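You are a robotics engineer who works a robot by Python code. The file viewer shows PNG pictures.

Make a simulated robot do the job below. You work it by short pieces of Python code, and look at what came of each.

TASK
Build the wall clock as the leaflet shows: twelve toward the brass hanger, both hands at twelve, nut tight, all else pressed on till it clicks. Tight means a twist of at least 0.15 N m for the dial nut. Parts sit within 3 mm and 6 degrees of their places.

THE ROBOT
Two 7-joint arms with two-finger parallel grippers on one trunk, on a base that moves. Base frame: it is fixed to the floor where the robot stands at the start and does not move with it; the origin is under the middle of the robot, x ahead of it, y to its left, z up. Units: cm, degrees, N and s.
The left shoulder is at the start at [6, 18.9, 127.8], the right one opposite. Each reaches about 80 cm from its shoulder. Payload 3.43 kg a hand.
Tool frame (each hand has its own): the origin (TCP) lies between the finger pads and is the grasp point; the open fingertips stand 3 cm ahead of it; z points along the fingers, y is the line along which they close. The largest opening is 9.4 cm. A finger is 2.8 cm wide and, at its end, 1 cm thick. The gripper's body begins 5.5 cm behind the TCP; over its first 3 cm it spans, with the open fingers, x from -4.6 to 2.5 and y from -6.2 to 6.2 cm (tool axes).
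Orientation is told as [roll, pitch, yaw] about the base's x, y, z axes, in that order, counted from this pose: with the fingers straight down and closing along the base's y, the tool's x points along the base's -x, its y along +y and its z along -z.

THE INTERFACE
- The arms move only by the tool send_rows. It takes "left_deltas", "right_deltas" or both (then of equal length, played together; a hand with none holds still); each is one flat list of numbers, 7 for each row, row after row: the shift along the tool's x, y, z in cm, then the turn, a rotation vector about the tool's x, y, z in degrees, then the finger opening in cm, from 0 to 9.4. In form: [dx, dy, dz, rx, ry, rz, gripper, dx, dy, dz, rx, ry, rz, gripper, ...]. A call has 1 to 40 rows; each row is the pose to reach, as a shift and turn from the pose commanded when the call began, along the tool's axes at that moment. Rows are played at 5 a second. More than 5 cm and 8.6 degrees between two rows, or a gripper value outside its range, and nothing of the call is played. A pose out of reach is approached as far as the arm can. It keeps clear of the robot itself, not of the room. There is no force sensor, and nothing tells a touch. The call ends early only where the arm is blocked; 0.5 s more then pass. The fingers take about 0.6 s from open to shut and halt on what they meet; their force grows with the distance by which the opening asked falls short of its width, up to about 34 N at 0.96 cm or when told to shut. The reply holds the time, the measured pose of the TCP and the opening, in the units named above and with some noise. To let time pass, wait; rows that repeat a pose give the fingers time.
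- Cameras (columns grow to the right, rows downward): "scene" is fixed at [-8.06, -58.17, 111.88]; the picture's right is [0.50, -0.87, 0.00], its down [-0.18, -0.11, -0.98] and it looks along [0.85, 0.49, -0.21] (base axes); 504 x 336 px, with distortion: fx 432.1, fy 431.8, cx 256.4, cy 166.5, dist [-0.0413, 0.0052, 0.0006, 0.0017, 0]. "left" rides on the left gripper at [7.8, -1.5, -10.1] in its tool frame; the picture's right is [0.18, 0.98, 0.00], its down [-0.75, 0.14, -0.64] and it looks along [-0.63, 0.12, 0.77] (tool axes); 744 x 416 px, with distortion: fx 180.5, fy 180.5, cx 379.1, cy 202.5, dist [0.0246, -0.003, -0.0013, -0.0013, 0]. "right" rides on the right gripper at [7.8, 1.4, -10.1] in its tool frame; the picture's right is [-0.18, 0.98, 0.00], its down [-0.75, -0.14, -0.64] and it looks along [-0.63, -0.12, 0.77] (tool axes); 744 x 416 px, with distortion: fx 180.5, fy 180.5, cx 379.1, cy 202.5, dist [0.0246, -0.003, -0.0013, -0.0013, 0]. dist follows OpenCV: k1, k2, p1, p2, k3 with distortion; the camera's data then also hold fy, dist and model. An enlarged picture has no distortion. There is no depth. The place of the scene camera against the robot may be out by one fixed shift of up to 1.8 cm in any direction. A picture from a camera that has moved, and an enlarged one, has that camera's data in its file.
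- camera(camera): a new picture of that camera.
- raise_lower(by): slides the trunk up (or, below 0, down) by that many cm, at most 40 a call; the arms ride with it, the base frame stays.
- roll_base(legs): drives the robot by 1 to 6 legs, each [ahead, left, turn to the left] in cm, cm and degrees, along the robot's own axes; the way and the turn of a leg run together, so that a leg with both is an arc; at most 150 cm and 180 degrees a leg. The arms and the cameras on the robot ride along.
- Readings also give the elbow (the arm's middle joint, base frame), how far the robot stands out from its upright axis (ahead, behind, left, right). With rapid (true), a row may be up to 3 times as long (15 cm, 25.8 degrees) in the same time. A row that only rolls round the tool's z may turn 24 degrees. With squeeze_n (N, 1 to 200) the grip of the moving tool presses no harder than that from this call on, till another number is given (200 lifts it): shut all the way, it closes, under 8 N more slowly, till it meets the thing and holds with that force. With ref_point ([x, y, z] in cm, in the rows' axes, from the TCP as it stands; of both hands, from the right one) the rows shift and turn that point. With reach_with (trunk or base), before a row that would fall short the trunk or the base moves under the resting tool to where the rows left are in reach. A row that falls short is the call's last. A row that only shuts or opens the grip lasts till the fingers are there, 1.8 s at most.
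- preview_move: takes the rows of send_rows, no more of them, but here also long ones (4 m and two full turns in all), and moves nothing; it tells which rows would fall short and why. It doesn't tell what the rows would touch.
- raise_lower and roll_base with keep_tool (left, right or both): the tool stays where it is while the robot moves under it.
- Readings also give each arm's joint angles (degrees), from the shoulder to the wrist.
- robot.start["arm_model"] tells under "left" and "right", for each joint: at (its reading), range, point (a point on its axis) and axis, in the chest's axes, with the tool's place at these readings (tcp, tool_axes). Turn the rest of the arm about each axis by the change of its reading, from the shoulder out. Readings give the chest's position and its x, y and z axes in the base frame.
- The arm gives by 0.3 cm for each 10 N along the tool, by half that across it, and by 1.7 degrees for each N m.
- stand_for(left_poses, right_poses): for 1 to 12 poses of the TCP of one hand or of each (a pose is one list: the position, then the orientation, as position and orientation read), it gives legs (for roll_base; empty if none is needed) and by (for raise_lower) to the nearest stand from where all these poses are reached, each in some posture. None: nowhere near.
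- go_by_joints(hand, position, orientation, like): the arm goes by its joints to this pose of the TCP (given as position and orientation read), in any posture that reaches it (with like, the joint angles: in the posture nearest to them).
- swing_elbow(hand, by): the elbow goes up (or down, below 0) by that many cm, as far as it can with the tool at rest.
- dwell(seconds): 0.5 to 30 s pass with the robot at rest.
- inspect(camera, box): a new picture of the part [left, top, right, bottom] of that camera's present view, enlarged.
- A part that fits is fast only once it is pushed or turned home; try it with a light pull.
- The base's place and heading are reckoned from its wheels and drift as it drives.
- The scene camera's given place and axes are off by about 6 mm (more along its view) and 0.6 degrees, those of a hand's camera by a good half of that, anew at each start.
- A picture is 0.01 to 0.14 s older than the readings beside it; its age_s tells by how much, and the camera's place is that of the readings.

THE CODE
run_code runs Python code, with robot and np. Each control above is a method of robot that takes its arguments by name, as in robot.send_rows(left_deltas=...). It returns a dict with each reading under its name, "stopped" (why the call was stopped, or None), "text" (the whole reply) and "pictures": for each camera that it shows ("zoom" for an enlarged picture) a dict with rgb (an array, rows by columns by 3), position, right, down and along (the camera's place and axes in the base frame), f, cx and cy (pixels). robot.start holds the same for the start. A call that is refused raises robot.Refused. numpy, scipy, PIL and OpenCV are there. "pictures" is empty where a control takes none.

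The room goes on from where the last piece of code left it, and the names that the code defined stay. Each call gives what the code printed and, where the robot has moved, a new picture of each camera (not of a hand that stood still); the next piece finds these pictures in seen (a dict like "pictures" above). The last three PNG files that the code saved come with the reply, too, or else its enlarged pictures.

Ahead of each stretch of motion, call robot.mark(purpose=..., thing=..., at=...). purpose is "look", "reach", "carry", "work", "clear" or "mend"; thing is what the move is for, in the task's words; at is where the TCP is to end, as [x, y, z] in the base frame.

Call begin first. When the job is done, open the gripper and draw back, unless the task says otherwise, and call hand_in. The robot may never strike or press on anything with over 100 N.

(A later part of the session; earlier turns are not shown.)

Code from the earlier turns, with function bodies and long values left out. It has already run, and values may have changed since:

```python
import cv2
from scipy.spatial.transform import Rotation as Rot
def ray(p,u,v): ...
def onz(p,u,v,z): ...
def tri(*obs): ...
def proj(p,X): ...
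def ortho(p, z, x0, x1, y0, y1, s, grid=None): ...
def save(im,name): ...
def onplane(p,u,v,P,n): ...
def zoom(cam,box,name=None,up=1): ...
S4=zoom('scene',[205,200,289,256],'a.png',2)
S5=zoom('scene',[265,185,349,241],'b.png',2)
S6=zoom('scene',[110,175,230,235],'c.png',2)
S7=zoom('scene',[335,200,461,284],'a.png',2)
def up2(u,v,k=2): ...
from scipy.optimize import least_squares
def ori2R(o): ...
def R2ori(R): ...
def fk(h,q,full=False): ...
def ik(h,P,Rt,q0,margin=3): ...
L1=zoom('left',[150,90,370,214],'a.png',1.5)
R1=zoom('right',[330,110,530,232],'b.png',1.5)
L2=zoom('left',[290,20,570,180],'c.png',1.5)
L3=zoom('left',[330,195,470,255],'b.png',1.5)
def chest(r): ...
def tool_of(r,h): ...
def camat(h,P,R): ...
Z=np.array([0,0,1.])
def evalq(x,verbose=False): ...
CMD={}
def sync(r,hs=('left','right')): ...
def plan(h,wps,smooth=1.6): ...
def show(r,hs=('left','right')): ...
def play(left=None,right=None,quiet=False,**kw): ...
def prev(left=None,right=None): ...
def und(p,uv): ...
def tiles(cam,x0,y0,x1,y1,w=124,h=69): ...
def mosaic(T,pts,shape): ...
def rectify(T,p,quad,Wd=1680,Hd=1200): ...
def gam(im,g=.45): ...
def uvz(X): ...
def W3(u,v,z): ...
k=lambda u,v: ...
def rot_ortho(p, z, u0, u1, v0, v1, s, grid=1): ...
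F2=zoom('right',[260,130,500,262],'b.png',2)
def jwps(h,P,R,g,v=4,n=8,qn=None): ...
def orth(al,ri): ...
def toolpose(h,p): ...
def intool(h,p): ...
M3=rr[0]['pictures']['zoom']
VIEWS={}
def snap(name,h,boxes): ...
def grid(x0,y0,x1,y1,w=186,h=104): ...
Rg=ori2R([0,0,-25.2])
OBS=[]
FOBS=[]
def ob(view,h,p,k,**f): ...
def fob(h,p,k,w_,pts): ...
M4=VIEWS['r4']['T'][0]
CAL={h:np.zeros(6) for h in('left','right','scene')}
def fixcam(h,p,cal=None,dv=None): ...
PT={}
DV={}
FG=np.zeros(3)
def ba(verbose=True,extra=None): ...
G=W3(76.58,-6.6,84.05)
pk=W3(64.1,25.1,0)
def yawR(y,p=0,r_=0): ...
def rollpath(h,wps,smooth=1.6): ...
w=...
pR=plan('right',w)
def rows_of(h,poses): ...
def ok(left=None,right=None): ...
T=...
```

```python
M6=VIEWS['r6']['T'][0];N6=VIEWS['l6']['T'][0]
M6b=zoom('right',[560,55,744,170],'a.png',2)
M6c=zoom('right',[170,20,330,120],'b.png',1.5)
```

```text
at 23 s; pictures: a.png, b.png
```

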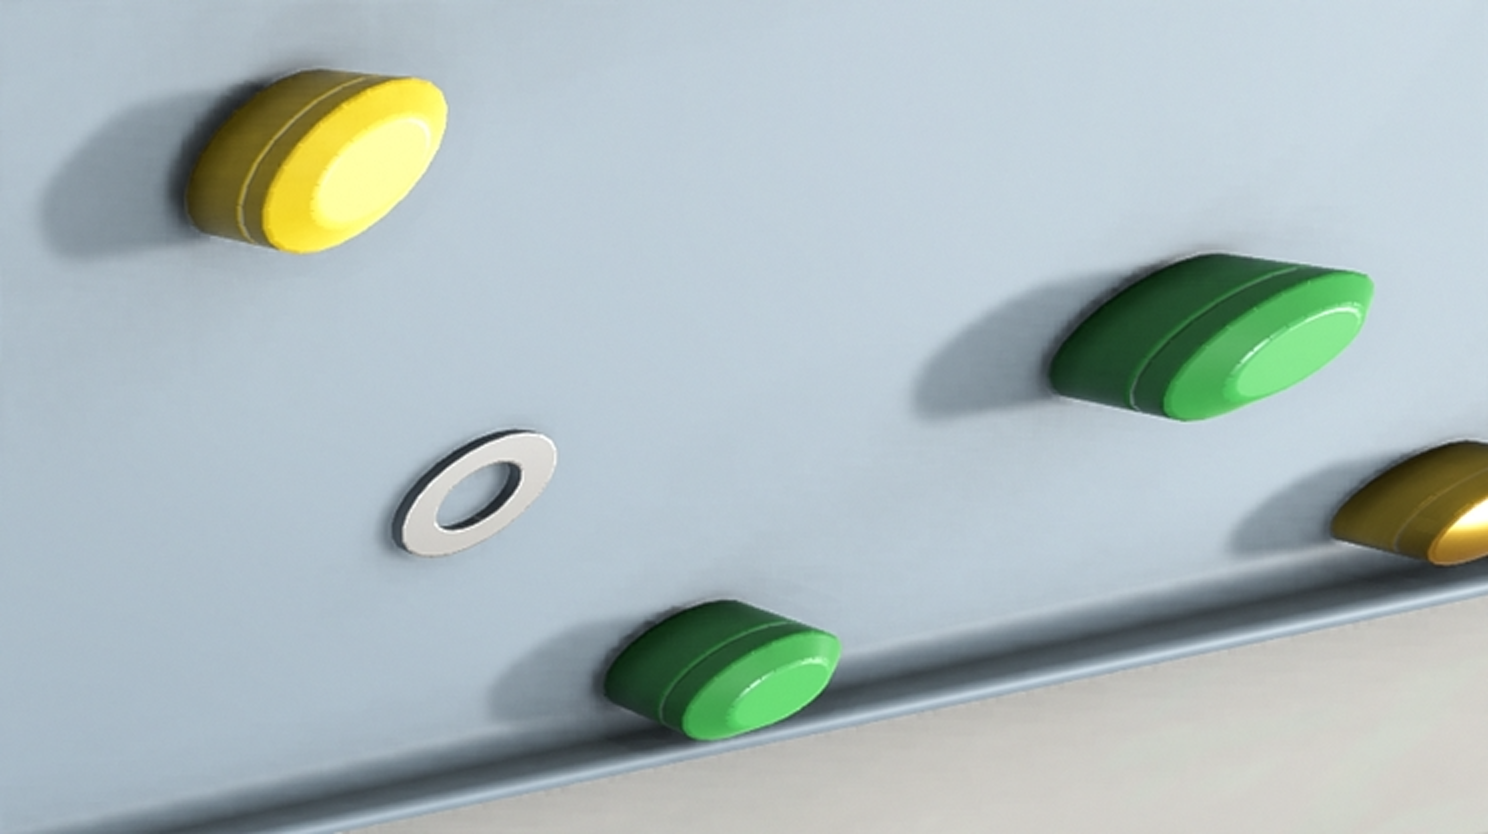

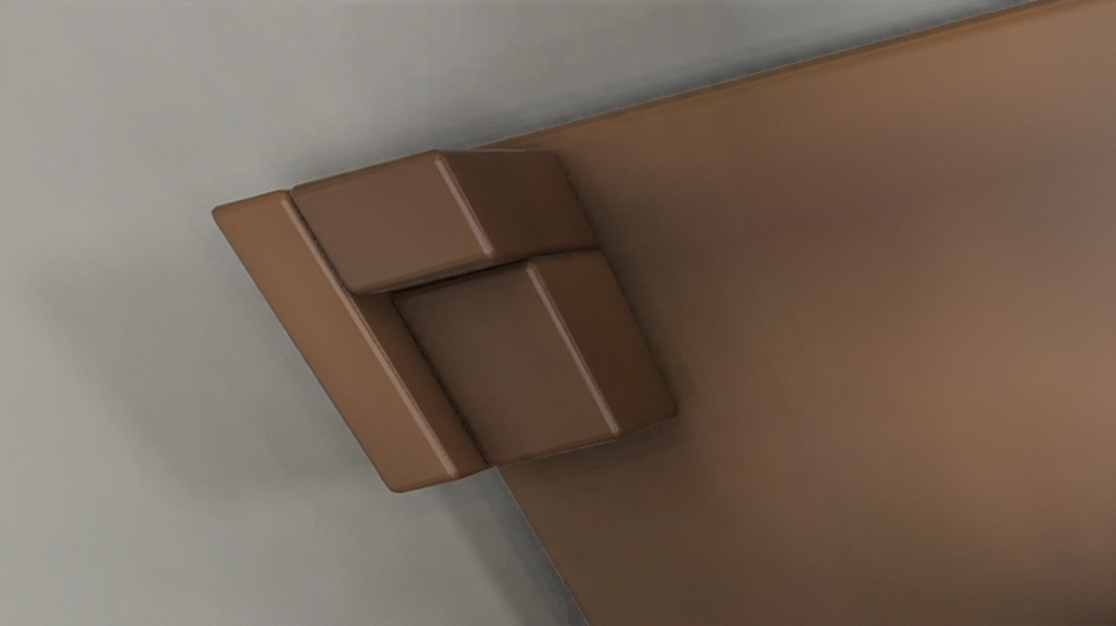

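```python
ob('r6','right',M6b,2,y1=(372,172),wash=(479,493),g2=(1297,355),g1=(778,693))
ob('r6','right',M6c,1.5,bc_out=(211,209),bc_e=(393,493))
ob('r6','right',M6,2,pk_c=(455,311),pk_d=(853,236),hmbl=(485,408),hmbr=(873,339),hmnl=(468,468),hmfl=(585,751))
ob('l6','left',N6,2,pk_b=(576,390),pk_c=(860,450),pk_a=(527,542),wash=(474,812),bc_out=(1268,408),hmbl=(818,570),hmnl=(812,636),hmfl=(560,573))
ob('l1','left',L2,1.5,pk_a=(499,294),pk_b=(627,333),pk_c=(569,461),pk_d=(454,429),wash=(61,186),bc_e=(647,568),hang=(649,93))
ob('s','scene',S6,2,pk_a=(460,350),pk_b=(346,298),pk_c=(540,261),pk_d=(659,303),hang=(135,414))
ob('s','scene',S4,2,g1=(217,441),g2=(507,428),wash=(205,396))
ob('r1','right',R1,1.5,g2=(553,31))
fob('left',N6,2,6.05,{(1,-1):(349,167),(1,1):(1061,290),(-1,1):(975,528)})
ba()
for f_ in ['pk_a','pk_b','pk_c','pk_d','hmbl','hmnl','hmfl','wash','mbl','mbr','y1','hang','bc_out']: print(f_,uvz(PT[f_]),end='; ')
print()
pc=np.mean([PT[n] for n in('pk_a','pk_b','pk_c','pk_d')],0);print('pocket',uvz(pc),pc)
def ang(a,b): d=np.array(b)-np.array(a);return round(float(np.degrees(np.arctan2(d[1],d[0]))),2)
print(ang(PT['pk_a'],PT['pk_d']),ang(PT['pk_b'],PT['pk_c']),ang(PT['pk_a'],PT['pk_b'])-90,ang(PT['pk_d'],PT['pk_c'])-90)
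c6=fixcam('right',M6,dv=DV['r6'])
zb=PT['hmbl'][2];a_=onz(c6,*up2(485,408),zb);b_=onz(c6,*up2(873,339),zb);print('held bottom edge',a_,b_,np.linalg.norm(a_-b_),ang(b_,a_)-90)
zr=pc[2];a2=onz(c6,*up2(485,331),zr);b2=onz(c6,*up2(833,264),zr);print('pocket inner edge',a2,b2,np.linalg.norm(a2-b2),ang(b2,a2)-90)
print('shift',(a2+b2)/2-(a_+b_)/2)
```

```text
left [ 0.21 -0.02 -0.09 -0.3   0.21  0.06] +- [0.04 0.04 0.09 0.14 0.12 0.11]
right [ 0.27  0.23 -0.66 -0.33  0.46  0.1 ] +- [0.04 0.05 0.08 0.16 0.13 0.1 ]
scene [-0.09  0.07  0.69  0.17 -0.29  0.09] +- [0.22 0.33 0.2  0.2  0.13 0.16]
finger [-0.05  0.08  0.  ] cost 47.1 n 297
views {'l1': [0.03, -0.01, -0.03, 0.04, -0.04, -0.07], 'l6': [-0.01, 0.02, -0.03, 0.04, 0.04, 0.0], 'r1': [-0.0, 0.0, 0.04, 0.0, -0.06, -0.03], 'r3': [-0.04, 0.01, -0.0, 0.01, 0.04, 0.05], 'r4': [0.03, -0.01, -0.0, 0.02, -0.02, -0.06], 'r6': [-0.0, -0.02, 0.04, 0.01, 0.01, 0.07]}
big [('right', (7.1, 1, 1), [-3.4, -0.5]), ('right', (7.1, 1, -1), [4.0, -1.0])]
pk_a [60.7  22.45 81.65]; pk_b [61.26 28.88 81.72]; pk_c [67.68 28.34 81.64]; pk_d [67.08 21.91 81.69]; hmbl [67.02 27.56 84.5 ]; hmnl [66.9  27.53 86.18]; hmfl [61.48 28.   85.79]; wash [60.24  2.57 80.55]; mbl [73.22 -8.63 80.49]; mbr [74.44 -3.22 80.47]; y1 [65.24  6.75 81.75]; hang [52.9  26.43 80.83]; bc_out [74.43 33.95 83.41]; 
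pocket [64.18 25.4  81.68] [68.19373091 10.65347267 81.67575326]
-17.61 -17.53 -17.67 -18.040000000000006
held bottom edge [71.44317517 12.14139411 84.50241599] [69.70571074  6.8430349  84.50241599] 5.575965655740752 -18.159999999999997
pocket inner edge [71.787662   12.51888172 81.67575326] [70.03051991  7.05738581 81.67575326] 5.737201925497427 -17.83
shift [ 0.334648    0.29591926 -2.82666273]
at 23 s; pictures: none, as the robot has not moved
```

```python
M5=VIEWS['r5']['T'][0]
for nm,a,b in [('plus',(507,459),(554,587)),('minus',(886,398),(857,538)),('tip',(699,686),(713,779)),('bl',(428,240),(485,408))]:
    pa=onz(fixcam('right',intool('right',M5)),*up2(*a),{'tip':-1.6,'bl':3.6}.get(nm,1.95));pb=onz(fixcam('right',intool('right',M6)),*up2(*b),{'tip':-1.6,'bl':3.6}.get(nm,1.95))
    print(nm,pa.round(2),pb.round(2))
print(toolpose('right',M5)[0],R2ori(toolpose('right',M5)[1]),toolpose('right',M6)[0],R2ori(toolpose('right',M6)[1]))
```

```text
plus [ 0.69 -2.23  1.95] [ 0.7  -2.21  1.95]
minus [0.67 2.22 1.95] [0.69 2.2  1.95]
tip [-0.1  -0.04 -1.6 ] [-0.24 -0.   -1.6 ]
bl [ 2.78 -2.77  3.6 ] [ 2.84 -2.81  3.6 ]
[ 73.43705029 -23.41172837  83.98867866] [ -0.1232727    0.40173492 -25.00440469] [67.86915996 10.39572849 87.95460283] [-6.01336893e-02 -1.69258435e-01  1.62190899e+02]
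at 23 s; pictures: none, as the robot has not moved
```

```python
def rel(h,d=(0,0,0),yaw=0):
    P,R=CMD[h];return P+np.array(d,float),Rot.from_euler('z',yaw,degrees=True).as_matrix()@R
P,R=rel('right',(0.27,0.32,-2.35),0.4)
r=play(right=plan('right',[(P+1.2*Z,R,0,1.),(P,R,0,.8)]))
T=snap('r7','right',[[310,110,440,190]]);save(cv2.resize(T[0]['rgb'],None,fx=2,fy=2,interpolation=cv2.INTER_CUBIC),'a.png')
TLz=snap('l7','left',[[320,145,444,215]]);save(cv2.resize(TLz[0]['rgb'],None,fx=2,fy=2,interpolation=cv2.INTER_CUBIC),'b.png')
```

```text
right [68.3  10.69 85.66] [-0.1, -0.1, 162.7] open 5.54 err [-0.02 -0.01  0.01] rot err [ 0.1  0.1 -0. ] q [-44.8, 64.0, 13.6, 63.4, 0.2, 38.9, -131.5]
t 24.0 stopped None chest [23.97, 4.17, 118.07]
at 24 s; pictures: scene, right, a.png, b.png
```

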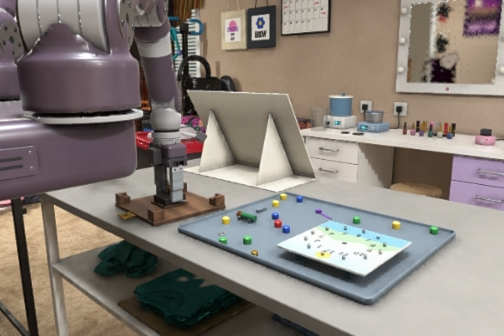

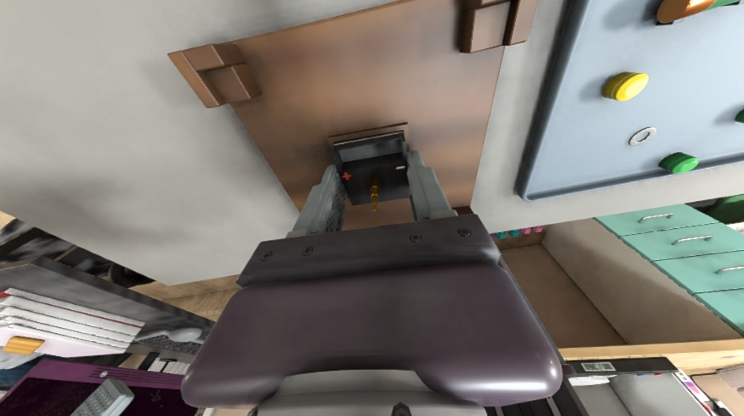

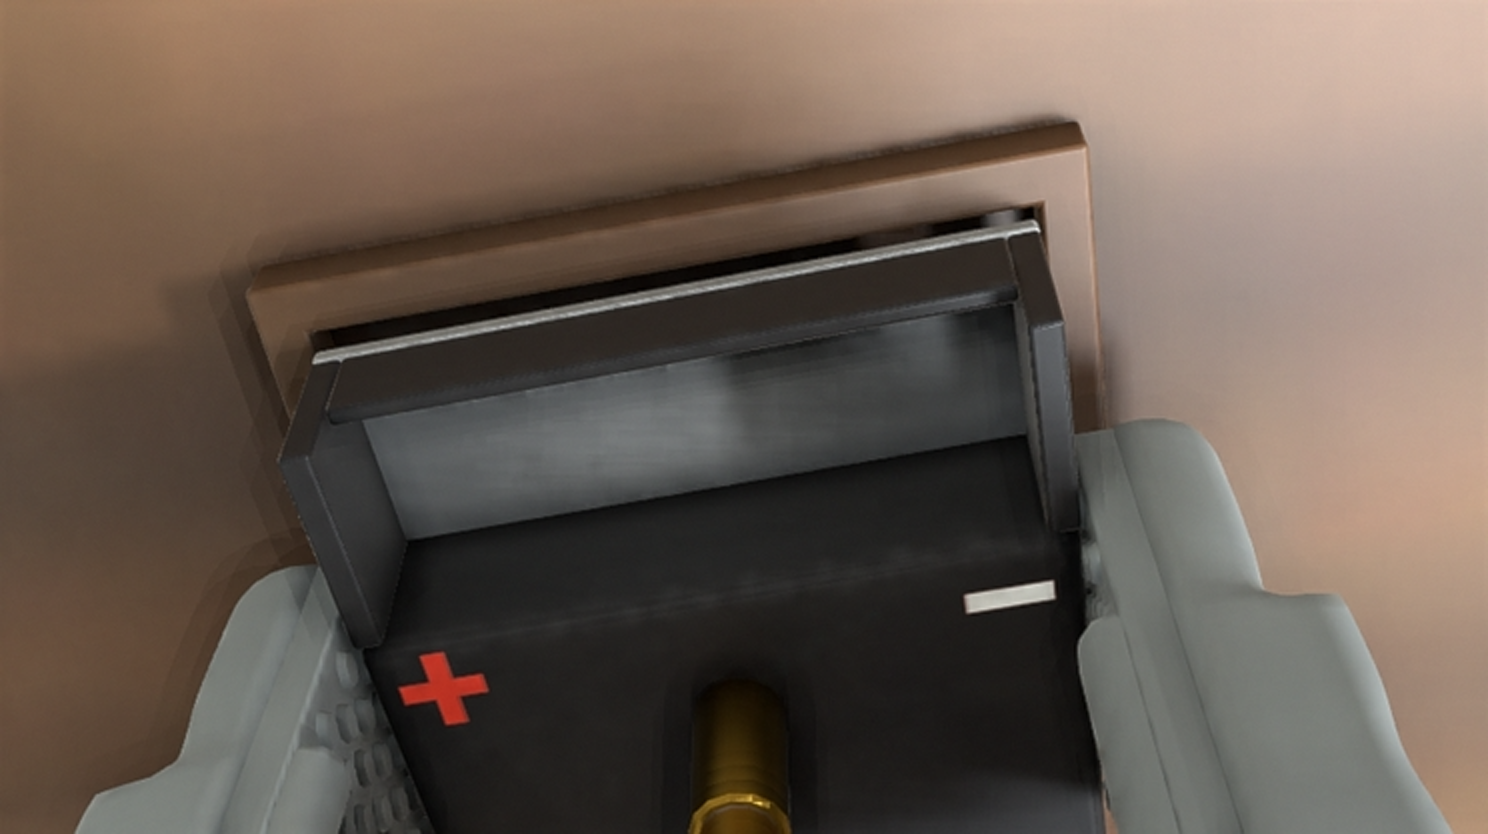

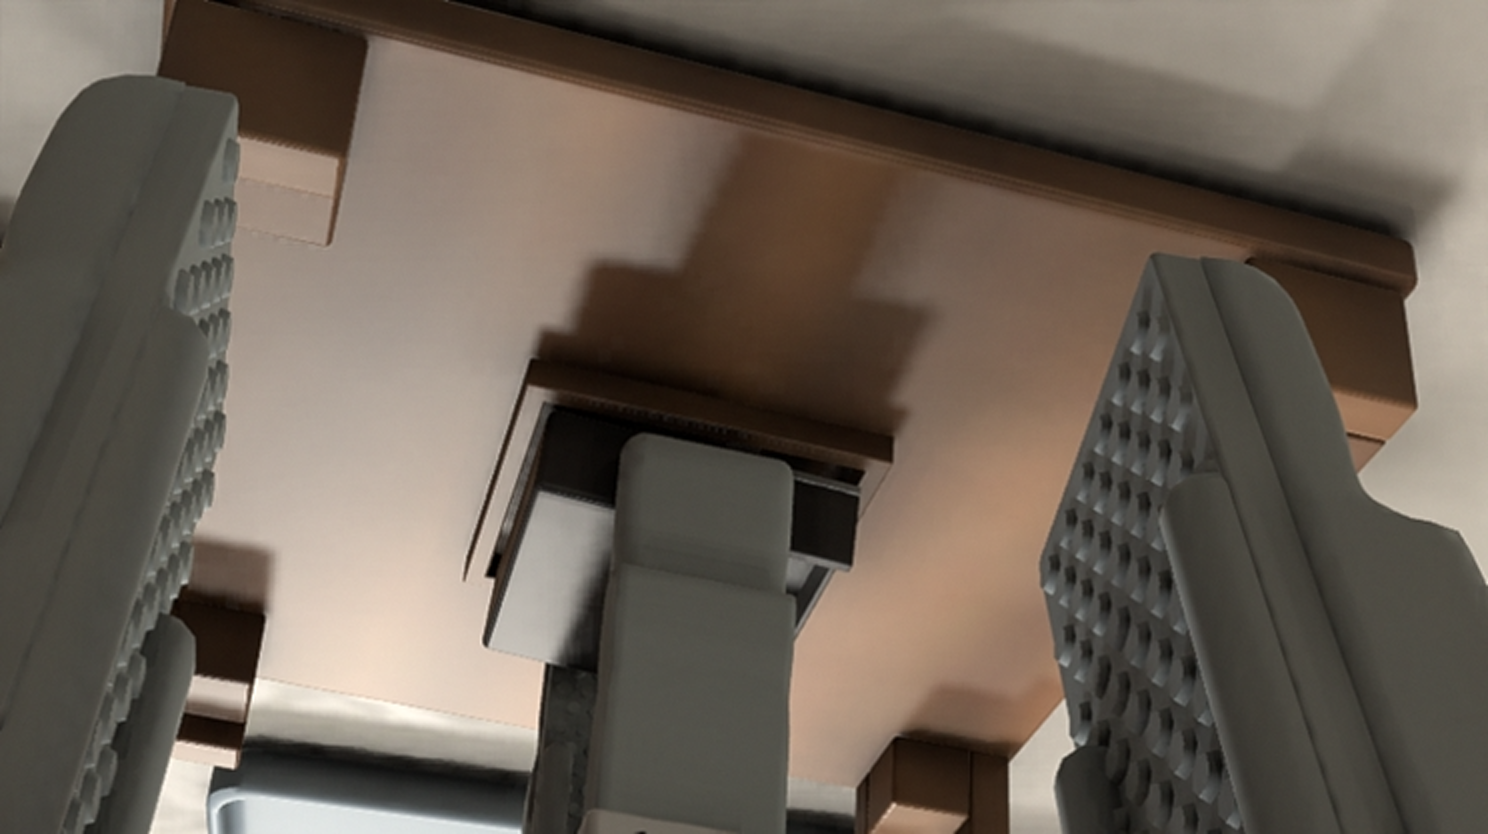

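```python
robot.mark(purpose='work',thing='press the movement home',at=list((CMD['right'][0]-.9*Z).round(1)))
P,R=CMD['right']
r=play(right=[(P-.4*Z,R,0),(P-.75*Z,R,0),(P-1.0*Z,R,0),(P-1.25*Z,R,0),(P-1.5*Z,R,0)],squeeze_n=30)
T=snap('r8','right',[[310,110,440,190]]);save(cv2.resize(T[0]['rgb'],None,fx=2,fy=2,interpolation=cv2.INTER_CUBIC),'a.png')
print(toolpose('right',T[0])[0],toolpose('right',VIEWS['r7']['T'][0])[0])
TLz=snap('l8','left',[[320,145,444,215]]);save(cv2.resize(TLz[0]['rgb'],None,fx=2,fy=2,interpolation=cv2.INTER_CUBIC),'b.png')
```

```text
right [68.37 10.7  84.78] [0.0, -0.2, 162.6] open 5.54 err [ 0.05 -0.    0.63] rot err [ 0.1  0.2 -0.1] q [-44.7, 65.8, 13.3, 61.8, 0.4, 39.2, -131.5]
t 25.2 stopped None chest [23.79, 4.06, 118.08]
[68.26858965 10.75837215 84.81830117] [68.11981233 10.68373195 85.5953389 ]
at 25 s; pictures: scene, right, a.png, b.png
```

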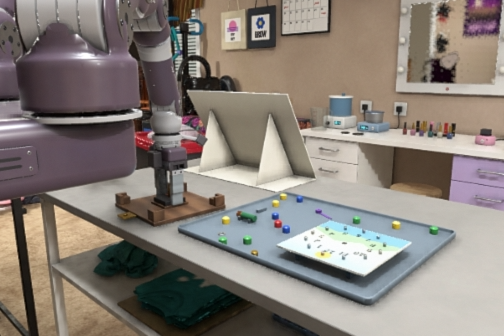

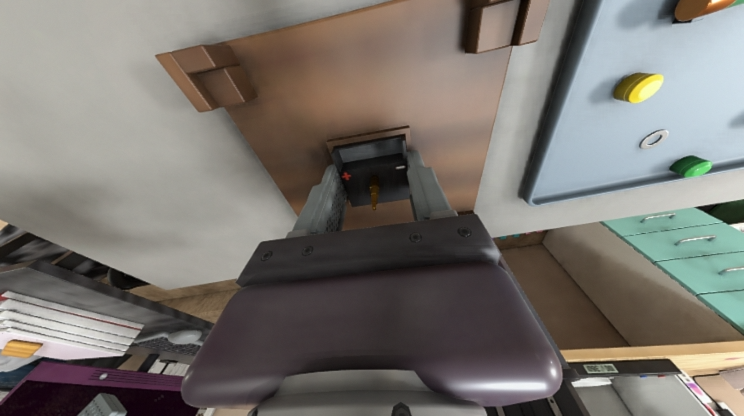

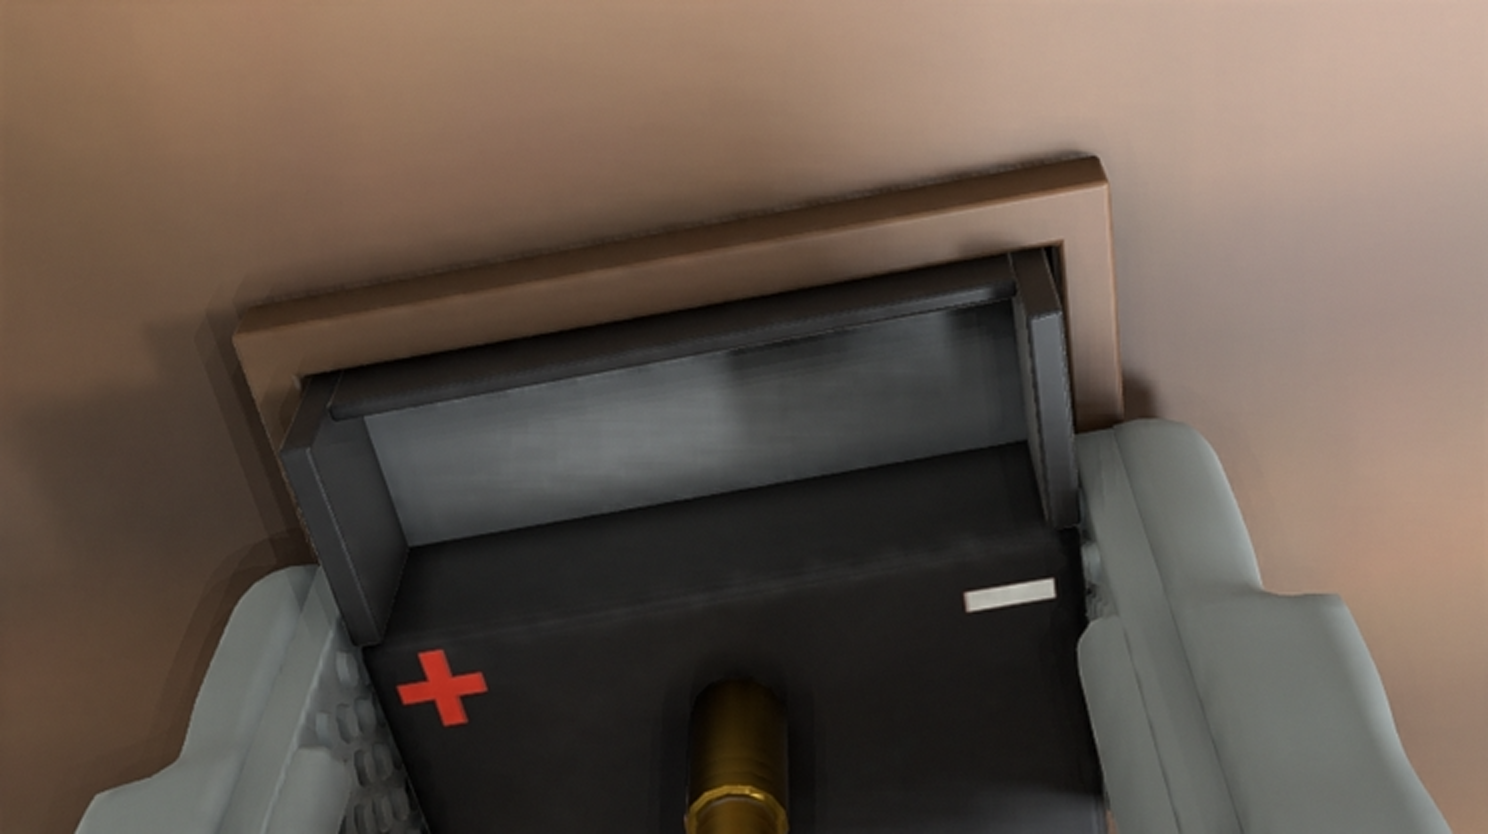

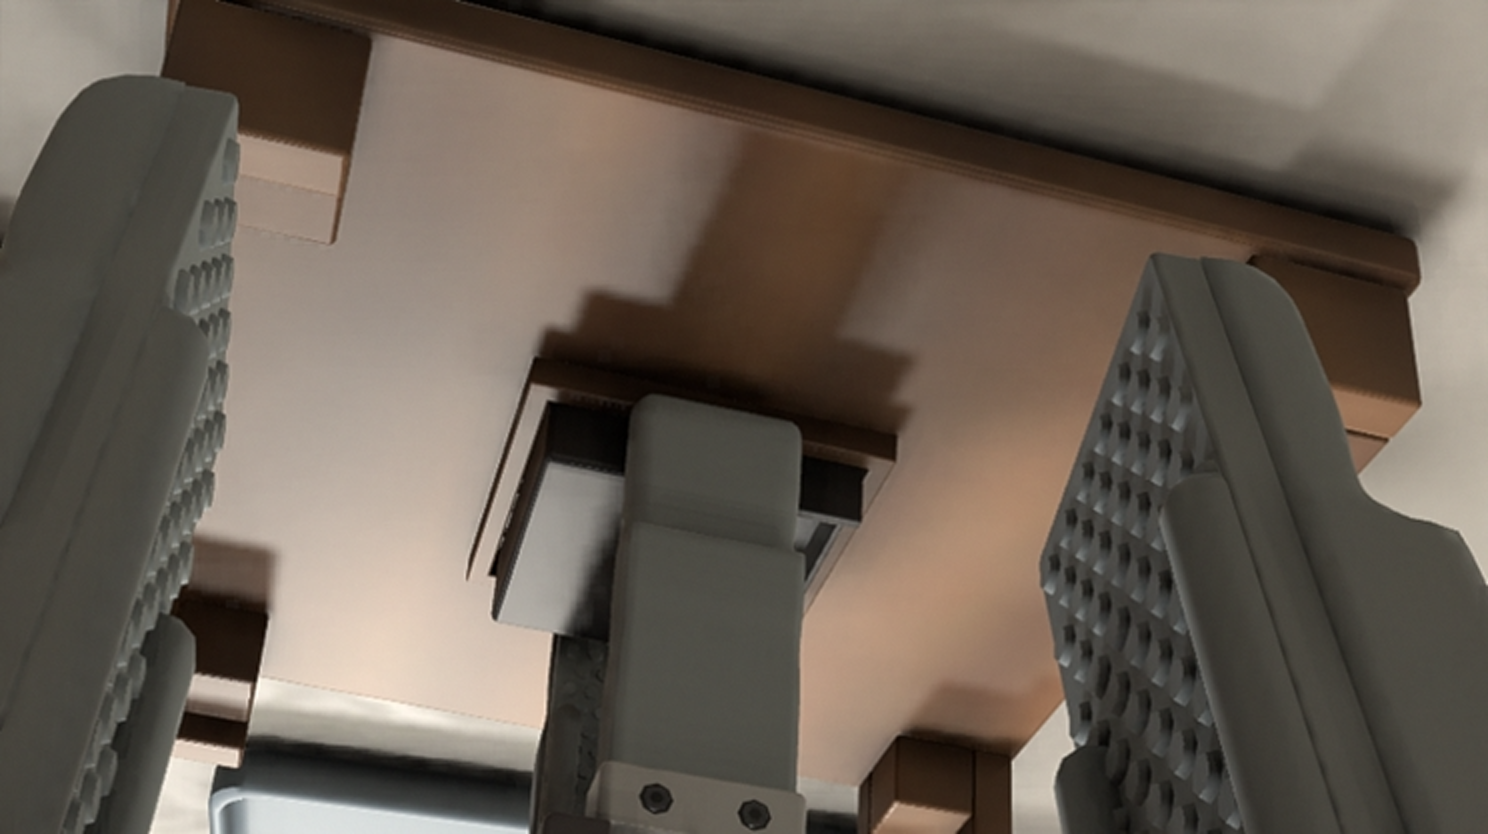

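```python
robot.mark(purpose='work',thing='light pull on the movement',at=list((P-.4*Z).round(1)))
r=play(right=[(P-.9*Z,R,0)],quiet=True)
r=play(right=[(P-.85*Z,R,0),(P-.65*Z,R,0),(P-.45*Z,R,0)],squeeze_n=1.5)
T=snap('r9','right',[[310,110,440,190]]);save(cv2.resize(T[0]['rgb'],None,fx=2,fy=2,interpolation=cv2.INTER_CUBIC),'a.png')
print(toolpose('right',T[0])[0])
TLz=snap('l9','left',[[320,145,444,215]]);save(cv2.resize(TLz[0]['rgb'],None,fx=2,fy=2,interpolation=cv2.INTER_CUBIC),'b.png')
```

```text
right [68.25 10.76 85.22] [0.1, -0.1, 162.6] open 5.57 err [-0.07  0.06  0.02] rot err [-0.1  0.1 -0.1] q [-44.9, 64.6, 13.6, 62.8, 0.0, 38.9, -131.0]
t 26.8 stopped None chest [24.05, 4.12, 118.03]
[68.21638927 10.85149731 85.11589587]
at 27 s; pictures: scene, right, a.png, b.png
```

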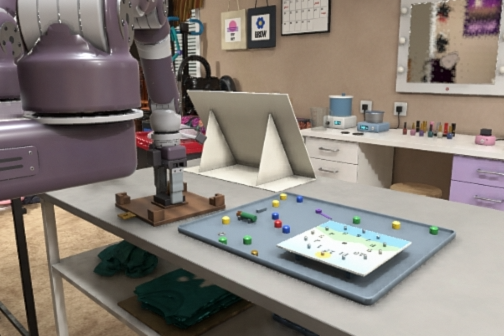

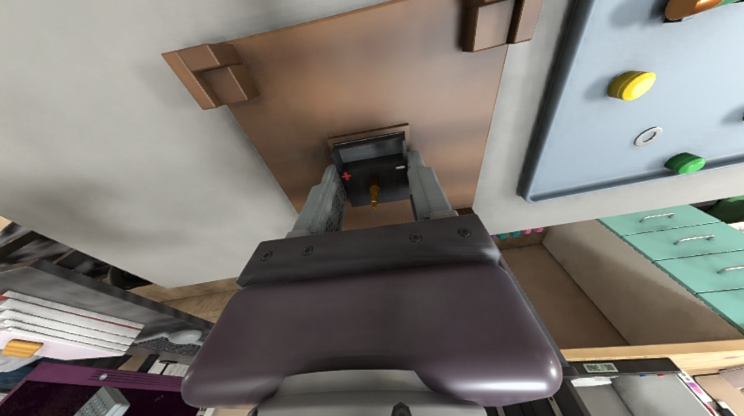

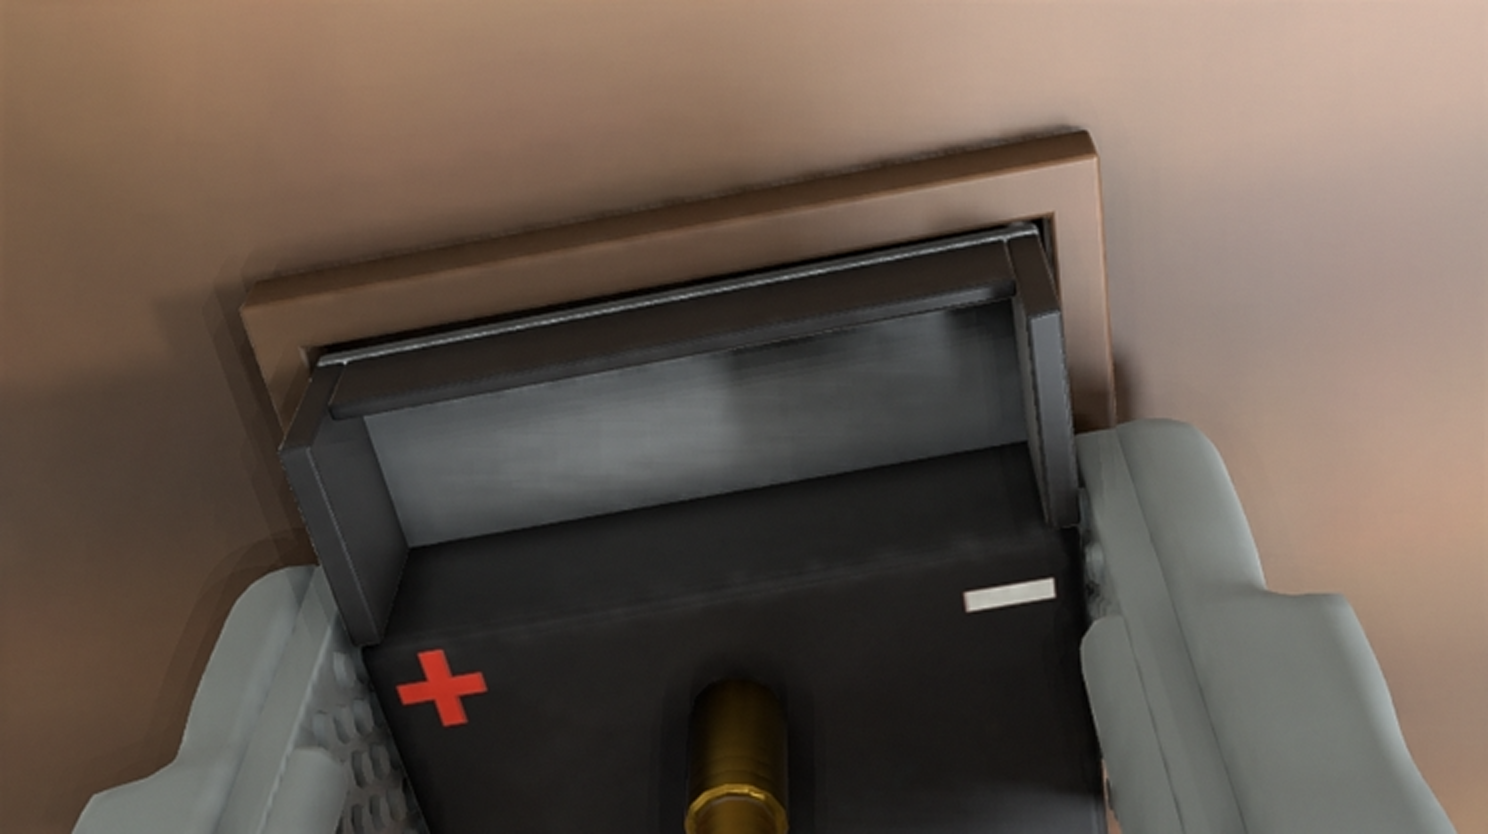

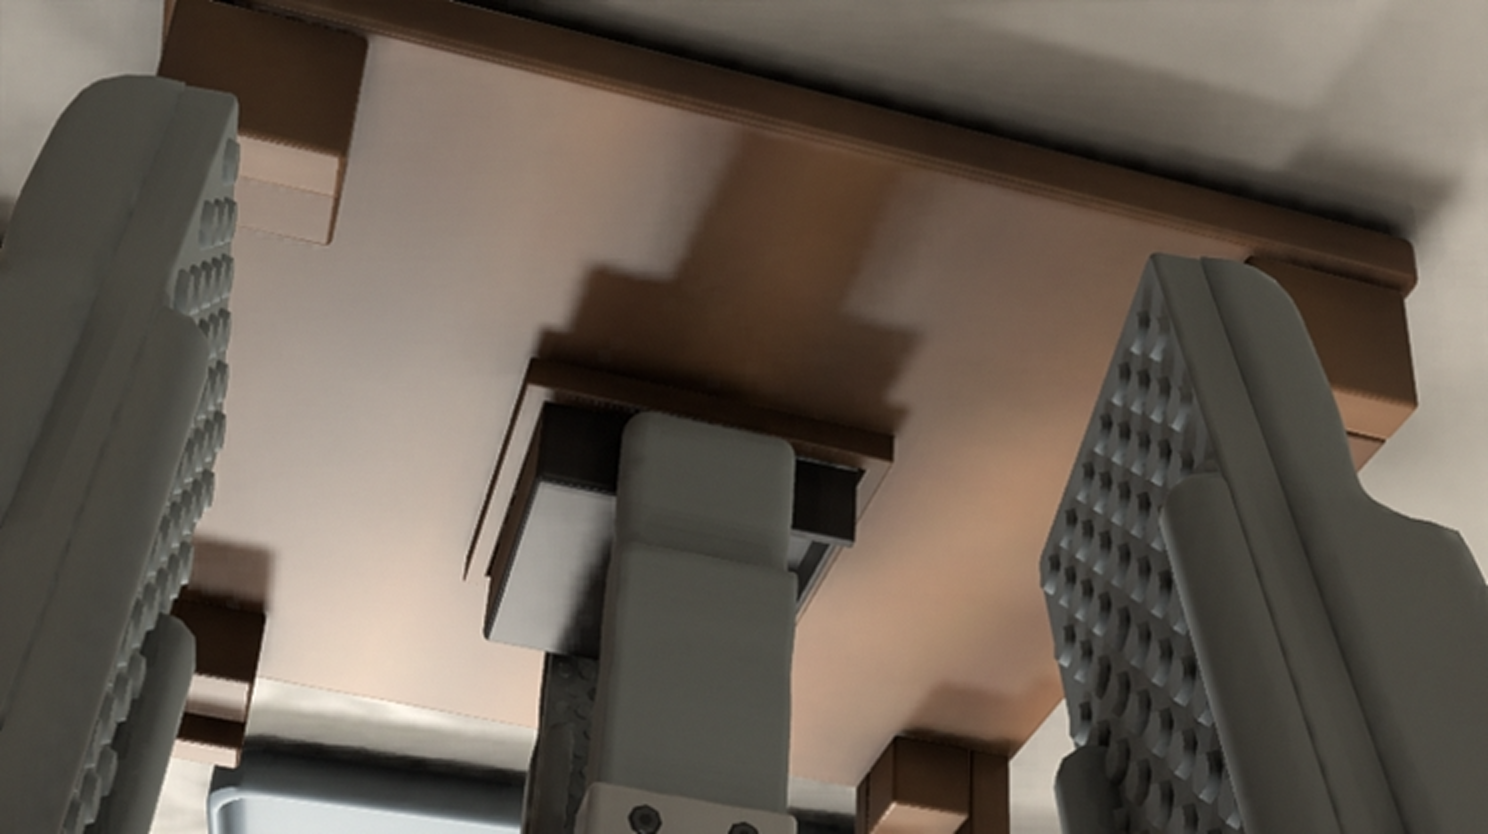

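```python
M8=VIEWS['r8']['T'][0];M9=VIEWS['r9']['T'][0];M7=VIEWS['r7']['T'][0]
def it(p,h='right'): return fixcam(h,intool(h,p))
def depth_by_width(p,a,b,w_):
    c=it(p);o=c['position'];A=onz(c,*up2(*a),3.);B=onz(c,*up2(*b),3.);s=w_/np.linalg.norm(A-B)
    return (o+(A-o)*s).round(2),(o+(B-o)*s).round(2)
wr=np.linalg.norm(PT['pk_c']-PT['pk_d']);print(wr)
print('rim top r8',depth_by_width(M8,(233,337),(1107,182),wr))
print('rim base r8',depth_by_width(M8,(246,308),(1098,155),wr))
print('rim top r9',depth_by_width(M9,(241,308),(1097,155),wr))
print('mov bottom r9',depth_by_width(M9,(320,354),(1036,224),5.56))
print('mov top r9',depth_by_width(M9,(278,449),(1060,312),5.56))
c=it(M8)
for a,b in(((233,337),(246,308)),((1107,182),(1098,155))):
    A=onz(c,*up2(*a),3.1);print([ (z_,(proj(c,[A[0],A[1],z_])*2+.5).round(0).tolist()) for z_ in(3.5,3.6,3.7)],b)
z9=zoom('right',[310,150,440,223],'a.png',2)
```

```text
6.462419276350329
rim top r8 (array([ 3.26, -3.18,  3.06]), array([3.2 , 3.28, 3.06]))
rim base r8 (array([ 3.29, -3.18,  3.55]), array([3.23, 3.28, 3.55]))
rim top r9 (array([ 3.32, -3.19,  3.48]), array([3.25, 3.27, 3.48]))
mov bottom r9 (array([ 2.82, -2.76,  3.6 ]), array([2.8, 2.8, 3.6]))
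mov top r9 (array([ 2.8 , -2.78,  1.98]), array([2.77, 2.78, 1.98]))
[(3.5, [244.0, 316.0]), (3.6, [247.0, 311.0]), (3.7, [250.0, 306.0])] (246, 308)
[(3.5, [1099.0, 164.0]), (3.6, [1098.0, 159.0]), (3.7, [1096.0, 155.0])] (1098, 155)
at 27 s; pictures: a.png
```

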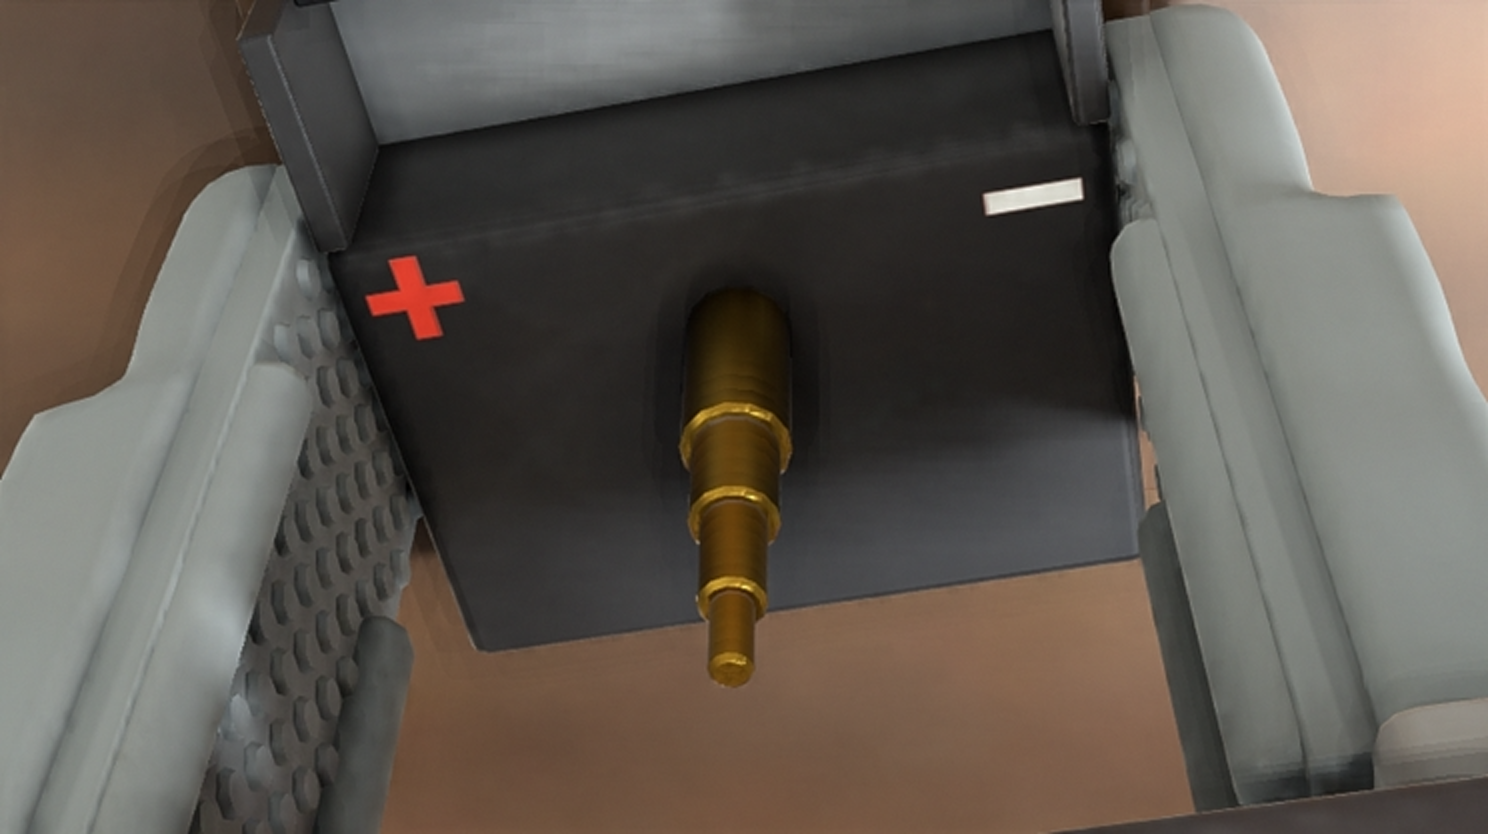

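```python
robot.mark(purpose='mend',thing='grip the movement higher and press it home',at=list((P-.45*Z).round(1)))
r=play(right=[(P-.7*Z,R,0),(P-.85*Z,R,0)],quiet=True)
r=play(right=[(P-.85*Z,R,6.2),(P-.42*Z,R,6.2)],quiet=True)
r=play(right=[(P-.42*Z,R,0)],squeeze_n=32)
r=play(right=[(P-.65*Z,R,0),(P-.9*Z,R,0),(P-1.15*Z,R,0)])
T=snap('r10','right',[[310,110,440,190]]);a=T[0]['rgb']
print(toolpose('right',T[0])[0])
robot.mark(purpose='work',thing='light pull on the movement',at=list((P-.1*Z).round(1)))
r=play(right=[(P-.5*Z,R,0)],quiet=True)
r=play(right=[(P-.42*Z,R,0),(P-.25*Z,R,0),(P-.1*Z,R,0)],squeeze_n=1.5)
T=snap('r11','right',[[310,110,440,190]]);save(np.vstack([a,T[0]['rgb']]),'a.png')
print(toolpose('right',T[0])[0])
TLz=snap('l11','left',[[320,145,444,215]]);save(cv2.resize(TLz[0]['rgb'],None,fx=2,fy=2,interpolation=cv2.INTER_CUBIC),'b.png')
```

```text
right [68.3  10.83 85.25] [0.2, -0.1, 162.9] open 5.52 err [-0.02  0.13  0.02] rot err [-0.2  0.2  0.2] q [-44.9, 64.8, 13.5, 62.5, -0.1, 39.2, -131.2]
t 29.5 stopped None chest [24.06, 4.12, 118.03]
right [68.31 10.83 85.24] [0.2, -0.1, 162.9] open 5.52 err [-0.01  0.13  0.74] rot err [-0.2  0.2  0.2] q [-44.8, 65.6, 13.2, 61.7, 0.0, 39.8, -131.4]
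t 30.4 stopped None chest [23.76, 4.02, 117.99]
[68.2235696  10.78012811 85.13565874]
right [68.36 10.74 85.53] [0.0, 0.2, 162.7] open 5.58 err [ 0.04  0.04 -0.02] rot err [-0.1 -0.2 -0. ] q [-44.8, 64.2, 13.7, 62.9, -0.1, 39.1, -131.2]
t 31.8 stopped None chest [23.89, 4.17, 118.01]
[68.38804274 10.6877414  85.41905796]
at 32 s; pictures: scene, a.png, b.png
```

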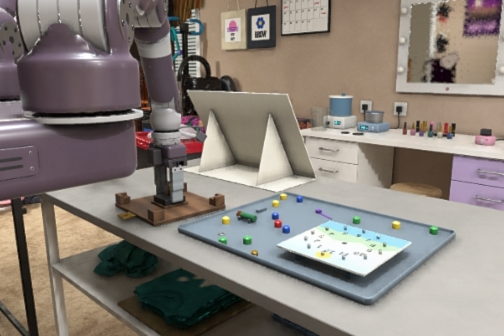

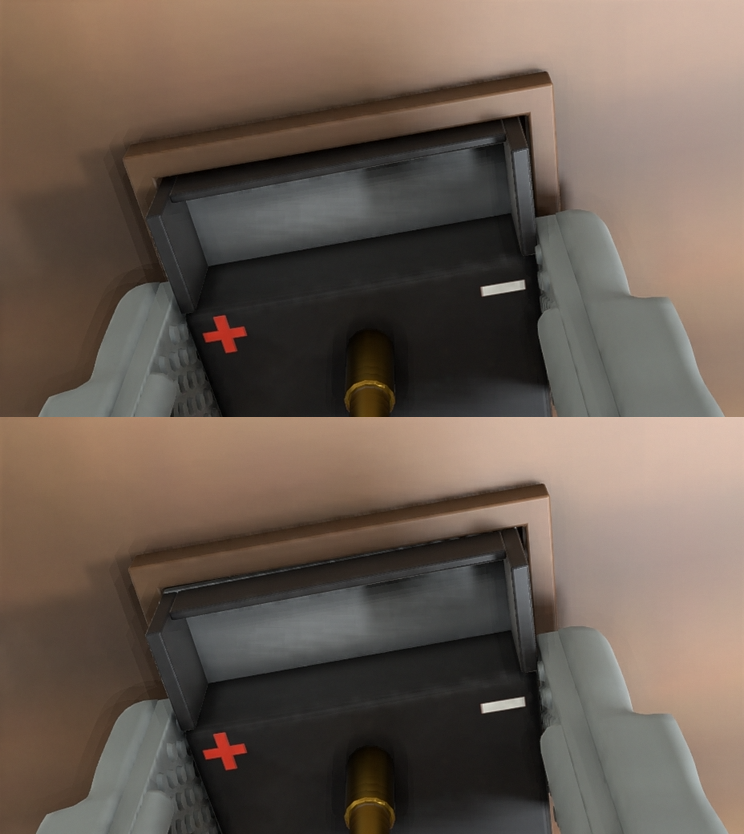

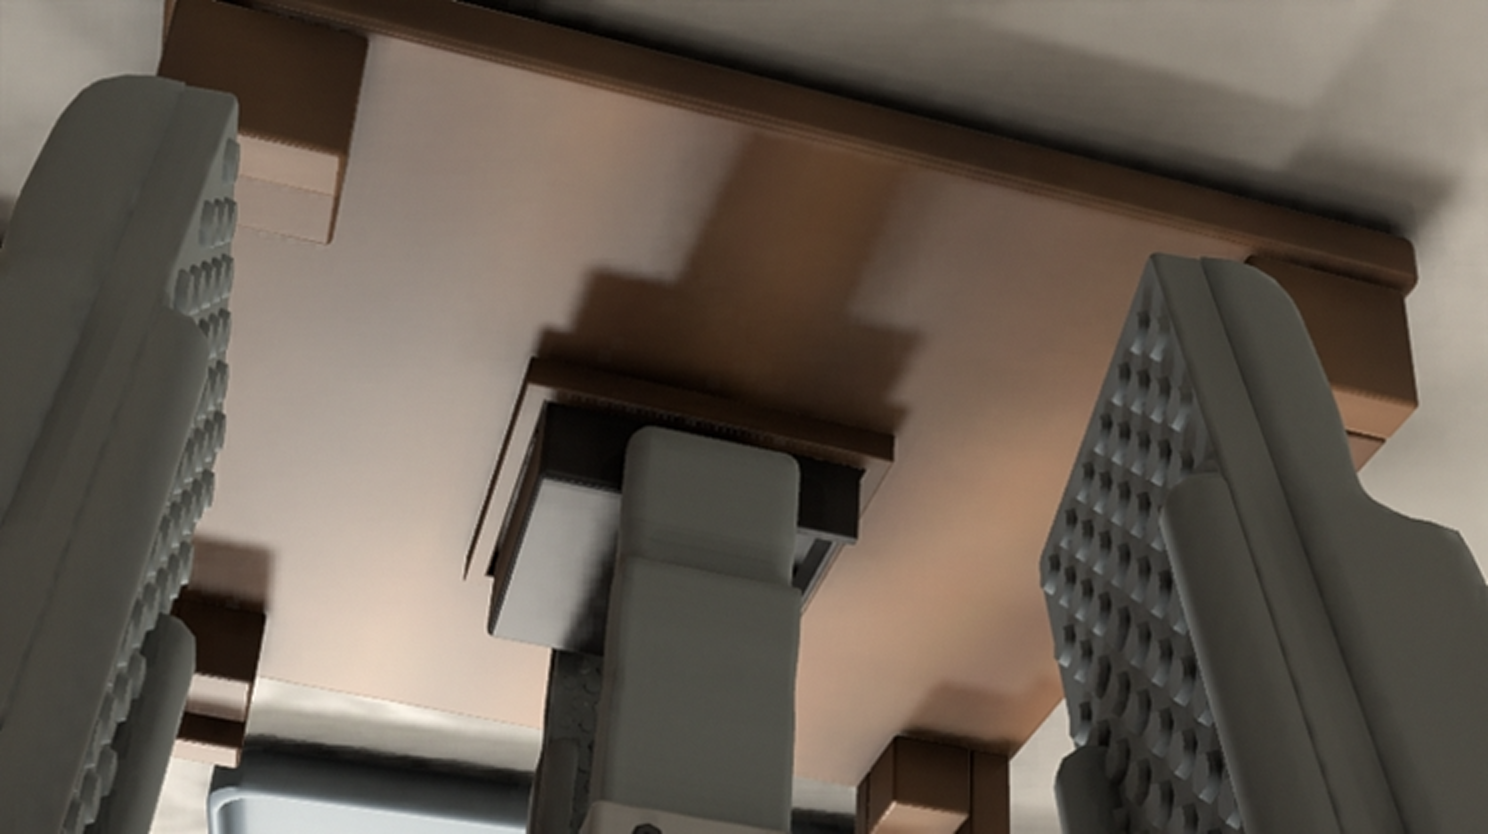

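```python
robot.mark(purpose='mend',thing='lift the movement clear and press it home again',at=list((P-.45*Z).round(1)))
r=play(right=[(P-.1*Z,R,0)],squeeze_n=34,quiet=True)
r=play(right=plan('right',[(P+1.6*Z,R,0,.8)]))
T=snap('r12','right',[[310,110,440,190]]);a0=T[0]['rgb']
r=play(right=plan('right',[(P+.5*Z,R,0,.7),(P-.3*Z,R,0,.3)]))
T=snap('r12b','right',[[310,110,440,190]]);a1=T[0]['rgb']
r=play(right=[(P-z_*Z,R,0) for z_ in(.55,.8,1.05,1.3,1.55,1.55)])
T=snap('r13','right',[[310,110,440,190]]);a=T[0]['rgb']
print(toolpose('right',T[0])[0])
save(np.vstack([a0,a1,a]),'a.png')
TLz=snap('l13','left',[[320,145,444,215]]);save(cv2.resize(TLz[0]['rgb'],None,fx=2,fy=2,interpolation=cv2.INTER_CUBIC),'b.png')
```

```text
right [68.34 10.7  87.12] [0.1, 0.1, 162.7] open 5.51 err [ 0.02 -0.   -0.13] rot err [-0.1 -0.1 -0. ] q [-44.9, 61.8, 13.6, 64.3, -0.1, 40.3, -131.2]
t 33.7 stopped None chest [23.89, 4.18, 118.01]
right [68.34 10.88 85.24] [0.1, -0.2, 162.8] open 5.51 err [ 0.02  0.18 -0.11] rot err [-0.   0.2  0.1] q [-44.9, 64.5, 13.7, 62.6, -0.1, 39.2, -131.1]
t 35.1 stopped None chest [23.91, 4.18, 118.01]
right [68.24 10.68 85.3 ] [0.2, 0.1, 162.7] open 5.53 err [-0.08 -0.02  1.2 ] rot err [-0.2 -0.  -0. ] q [-45.0, 65.5, 13.4, 61.5, -0.4, 39.7, -130.7]
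t 36.4 stopped None chest [23.67, 3.97, 117.96]
[68.22954692 10.82482467 84.92910758]
at 36 s; pictures: scene, right, a.png, b.png
```

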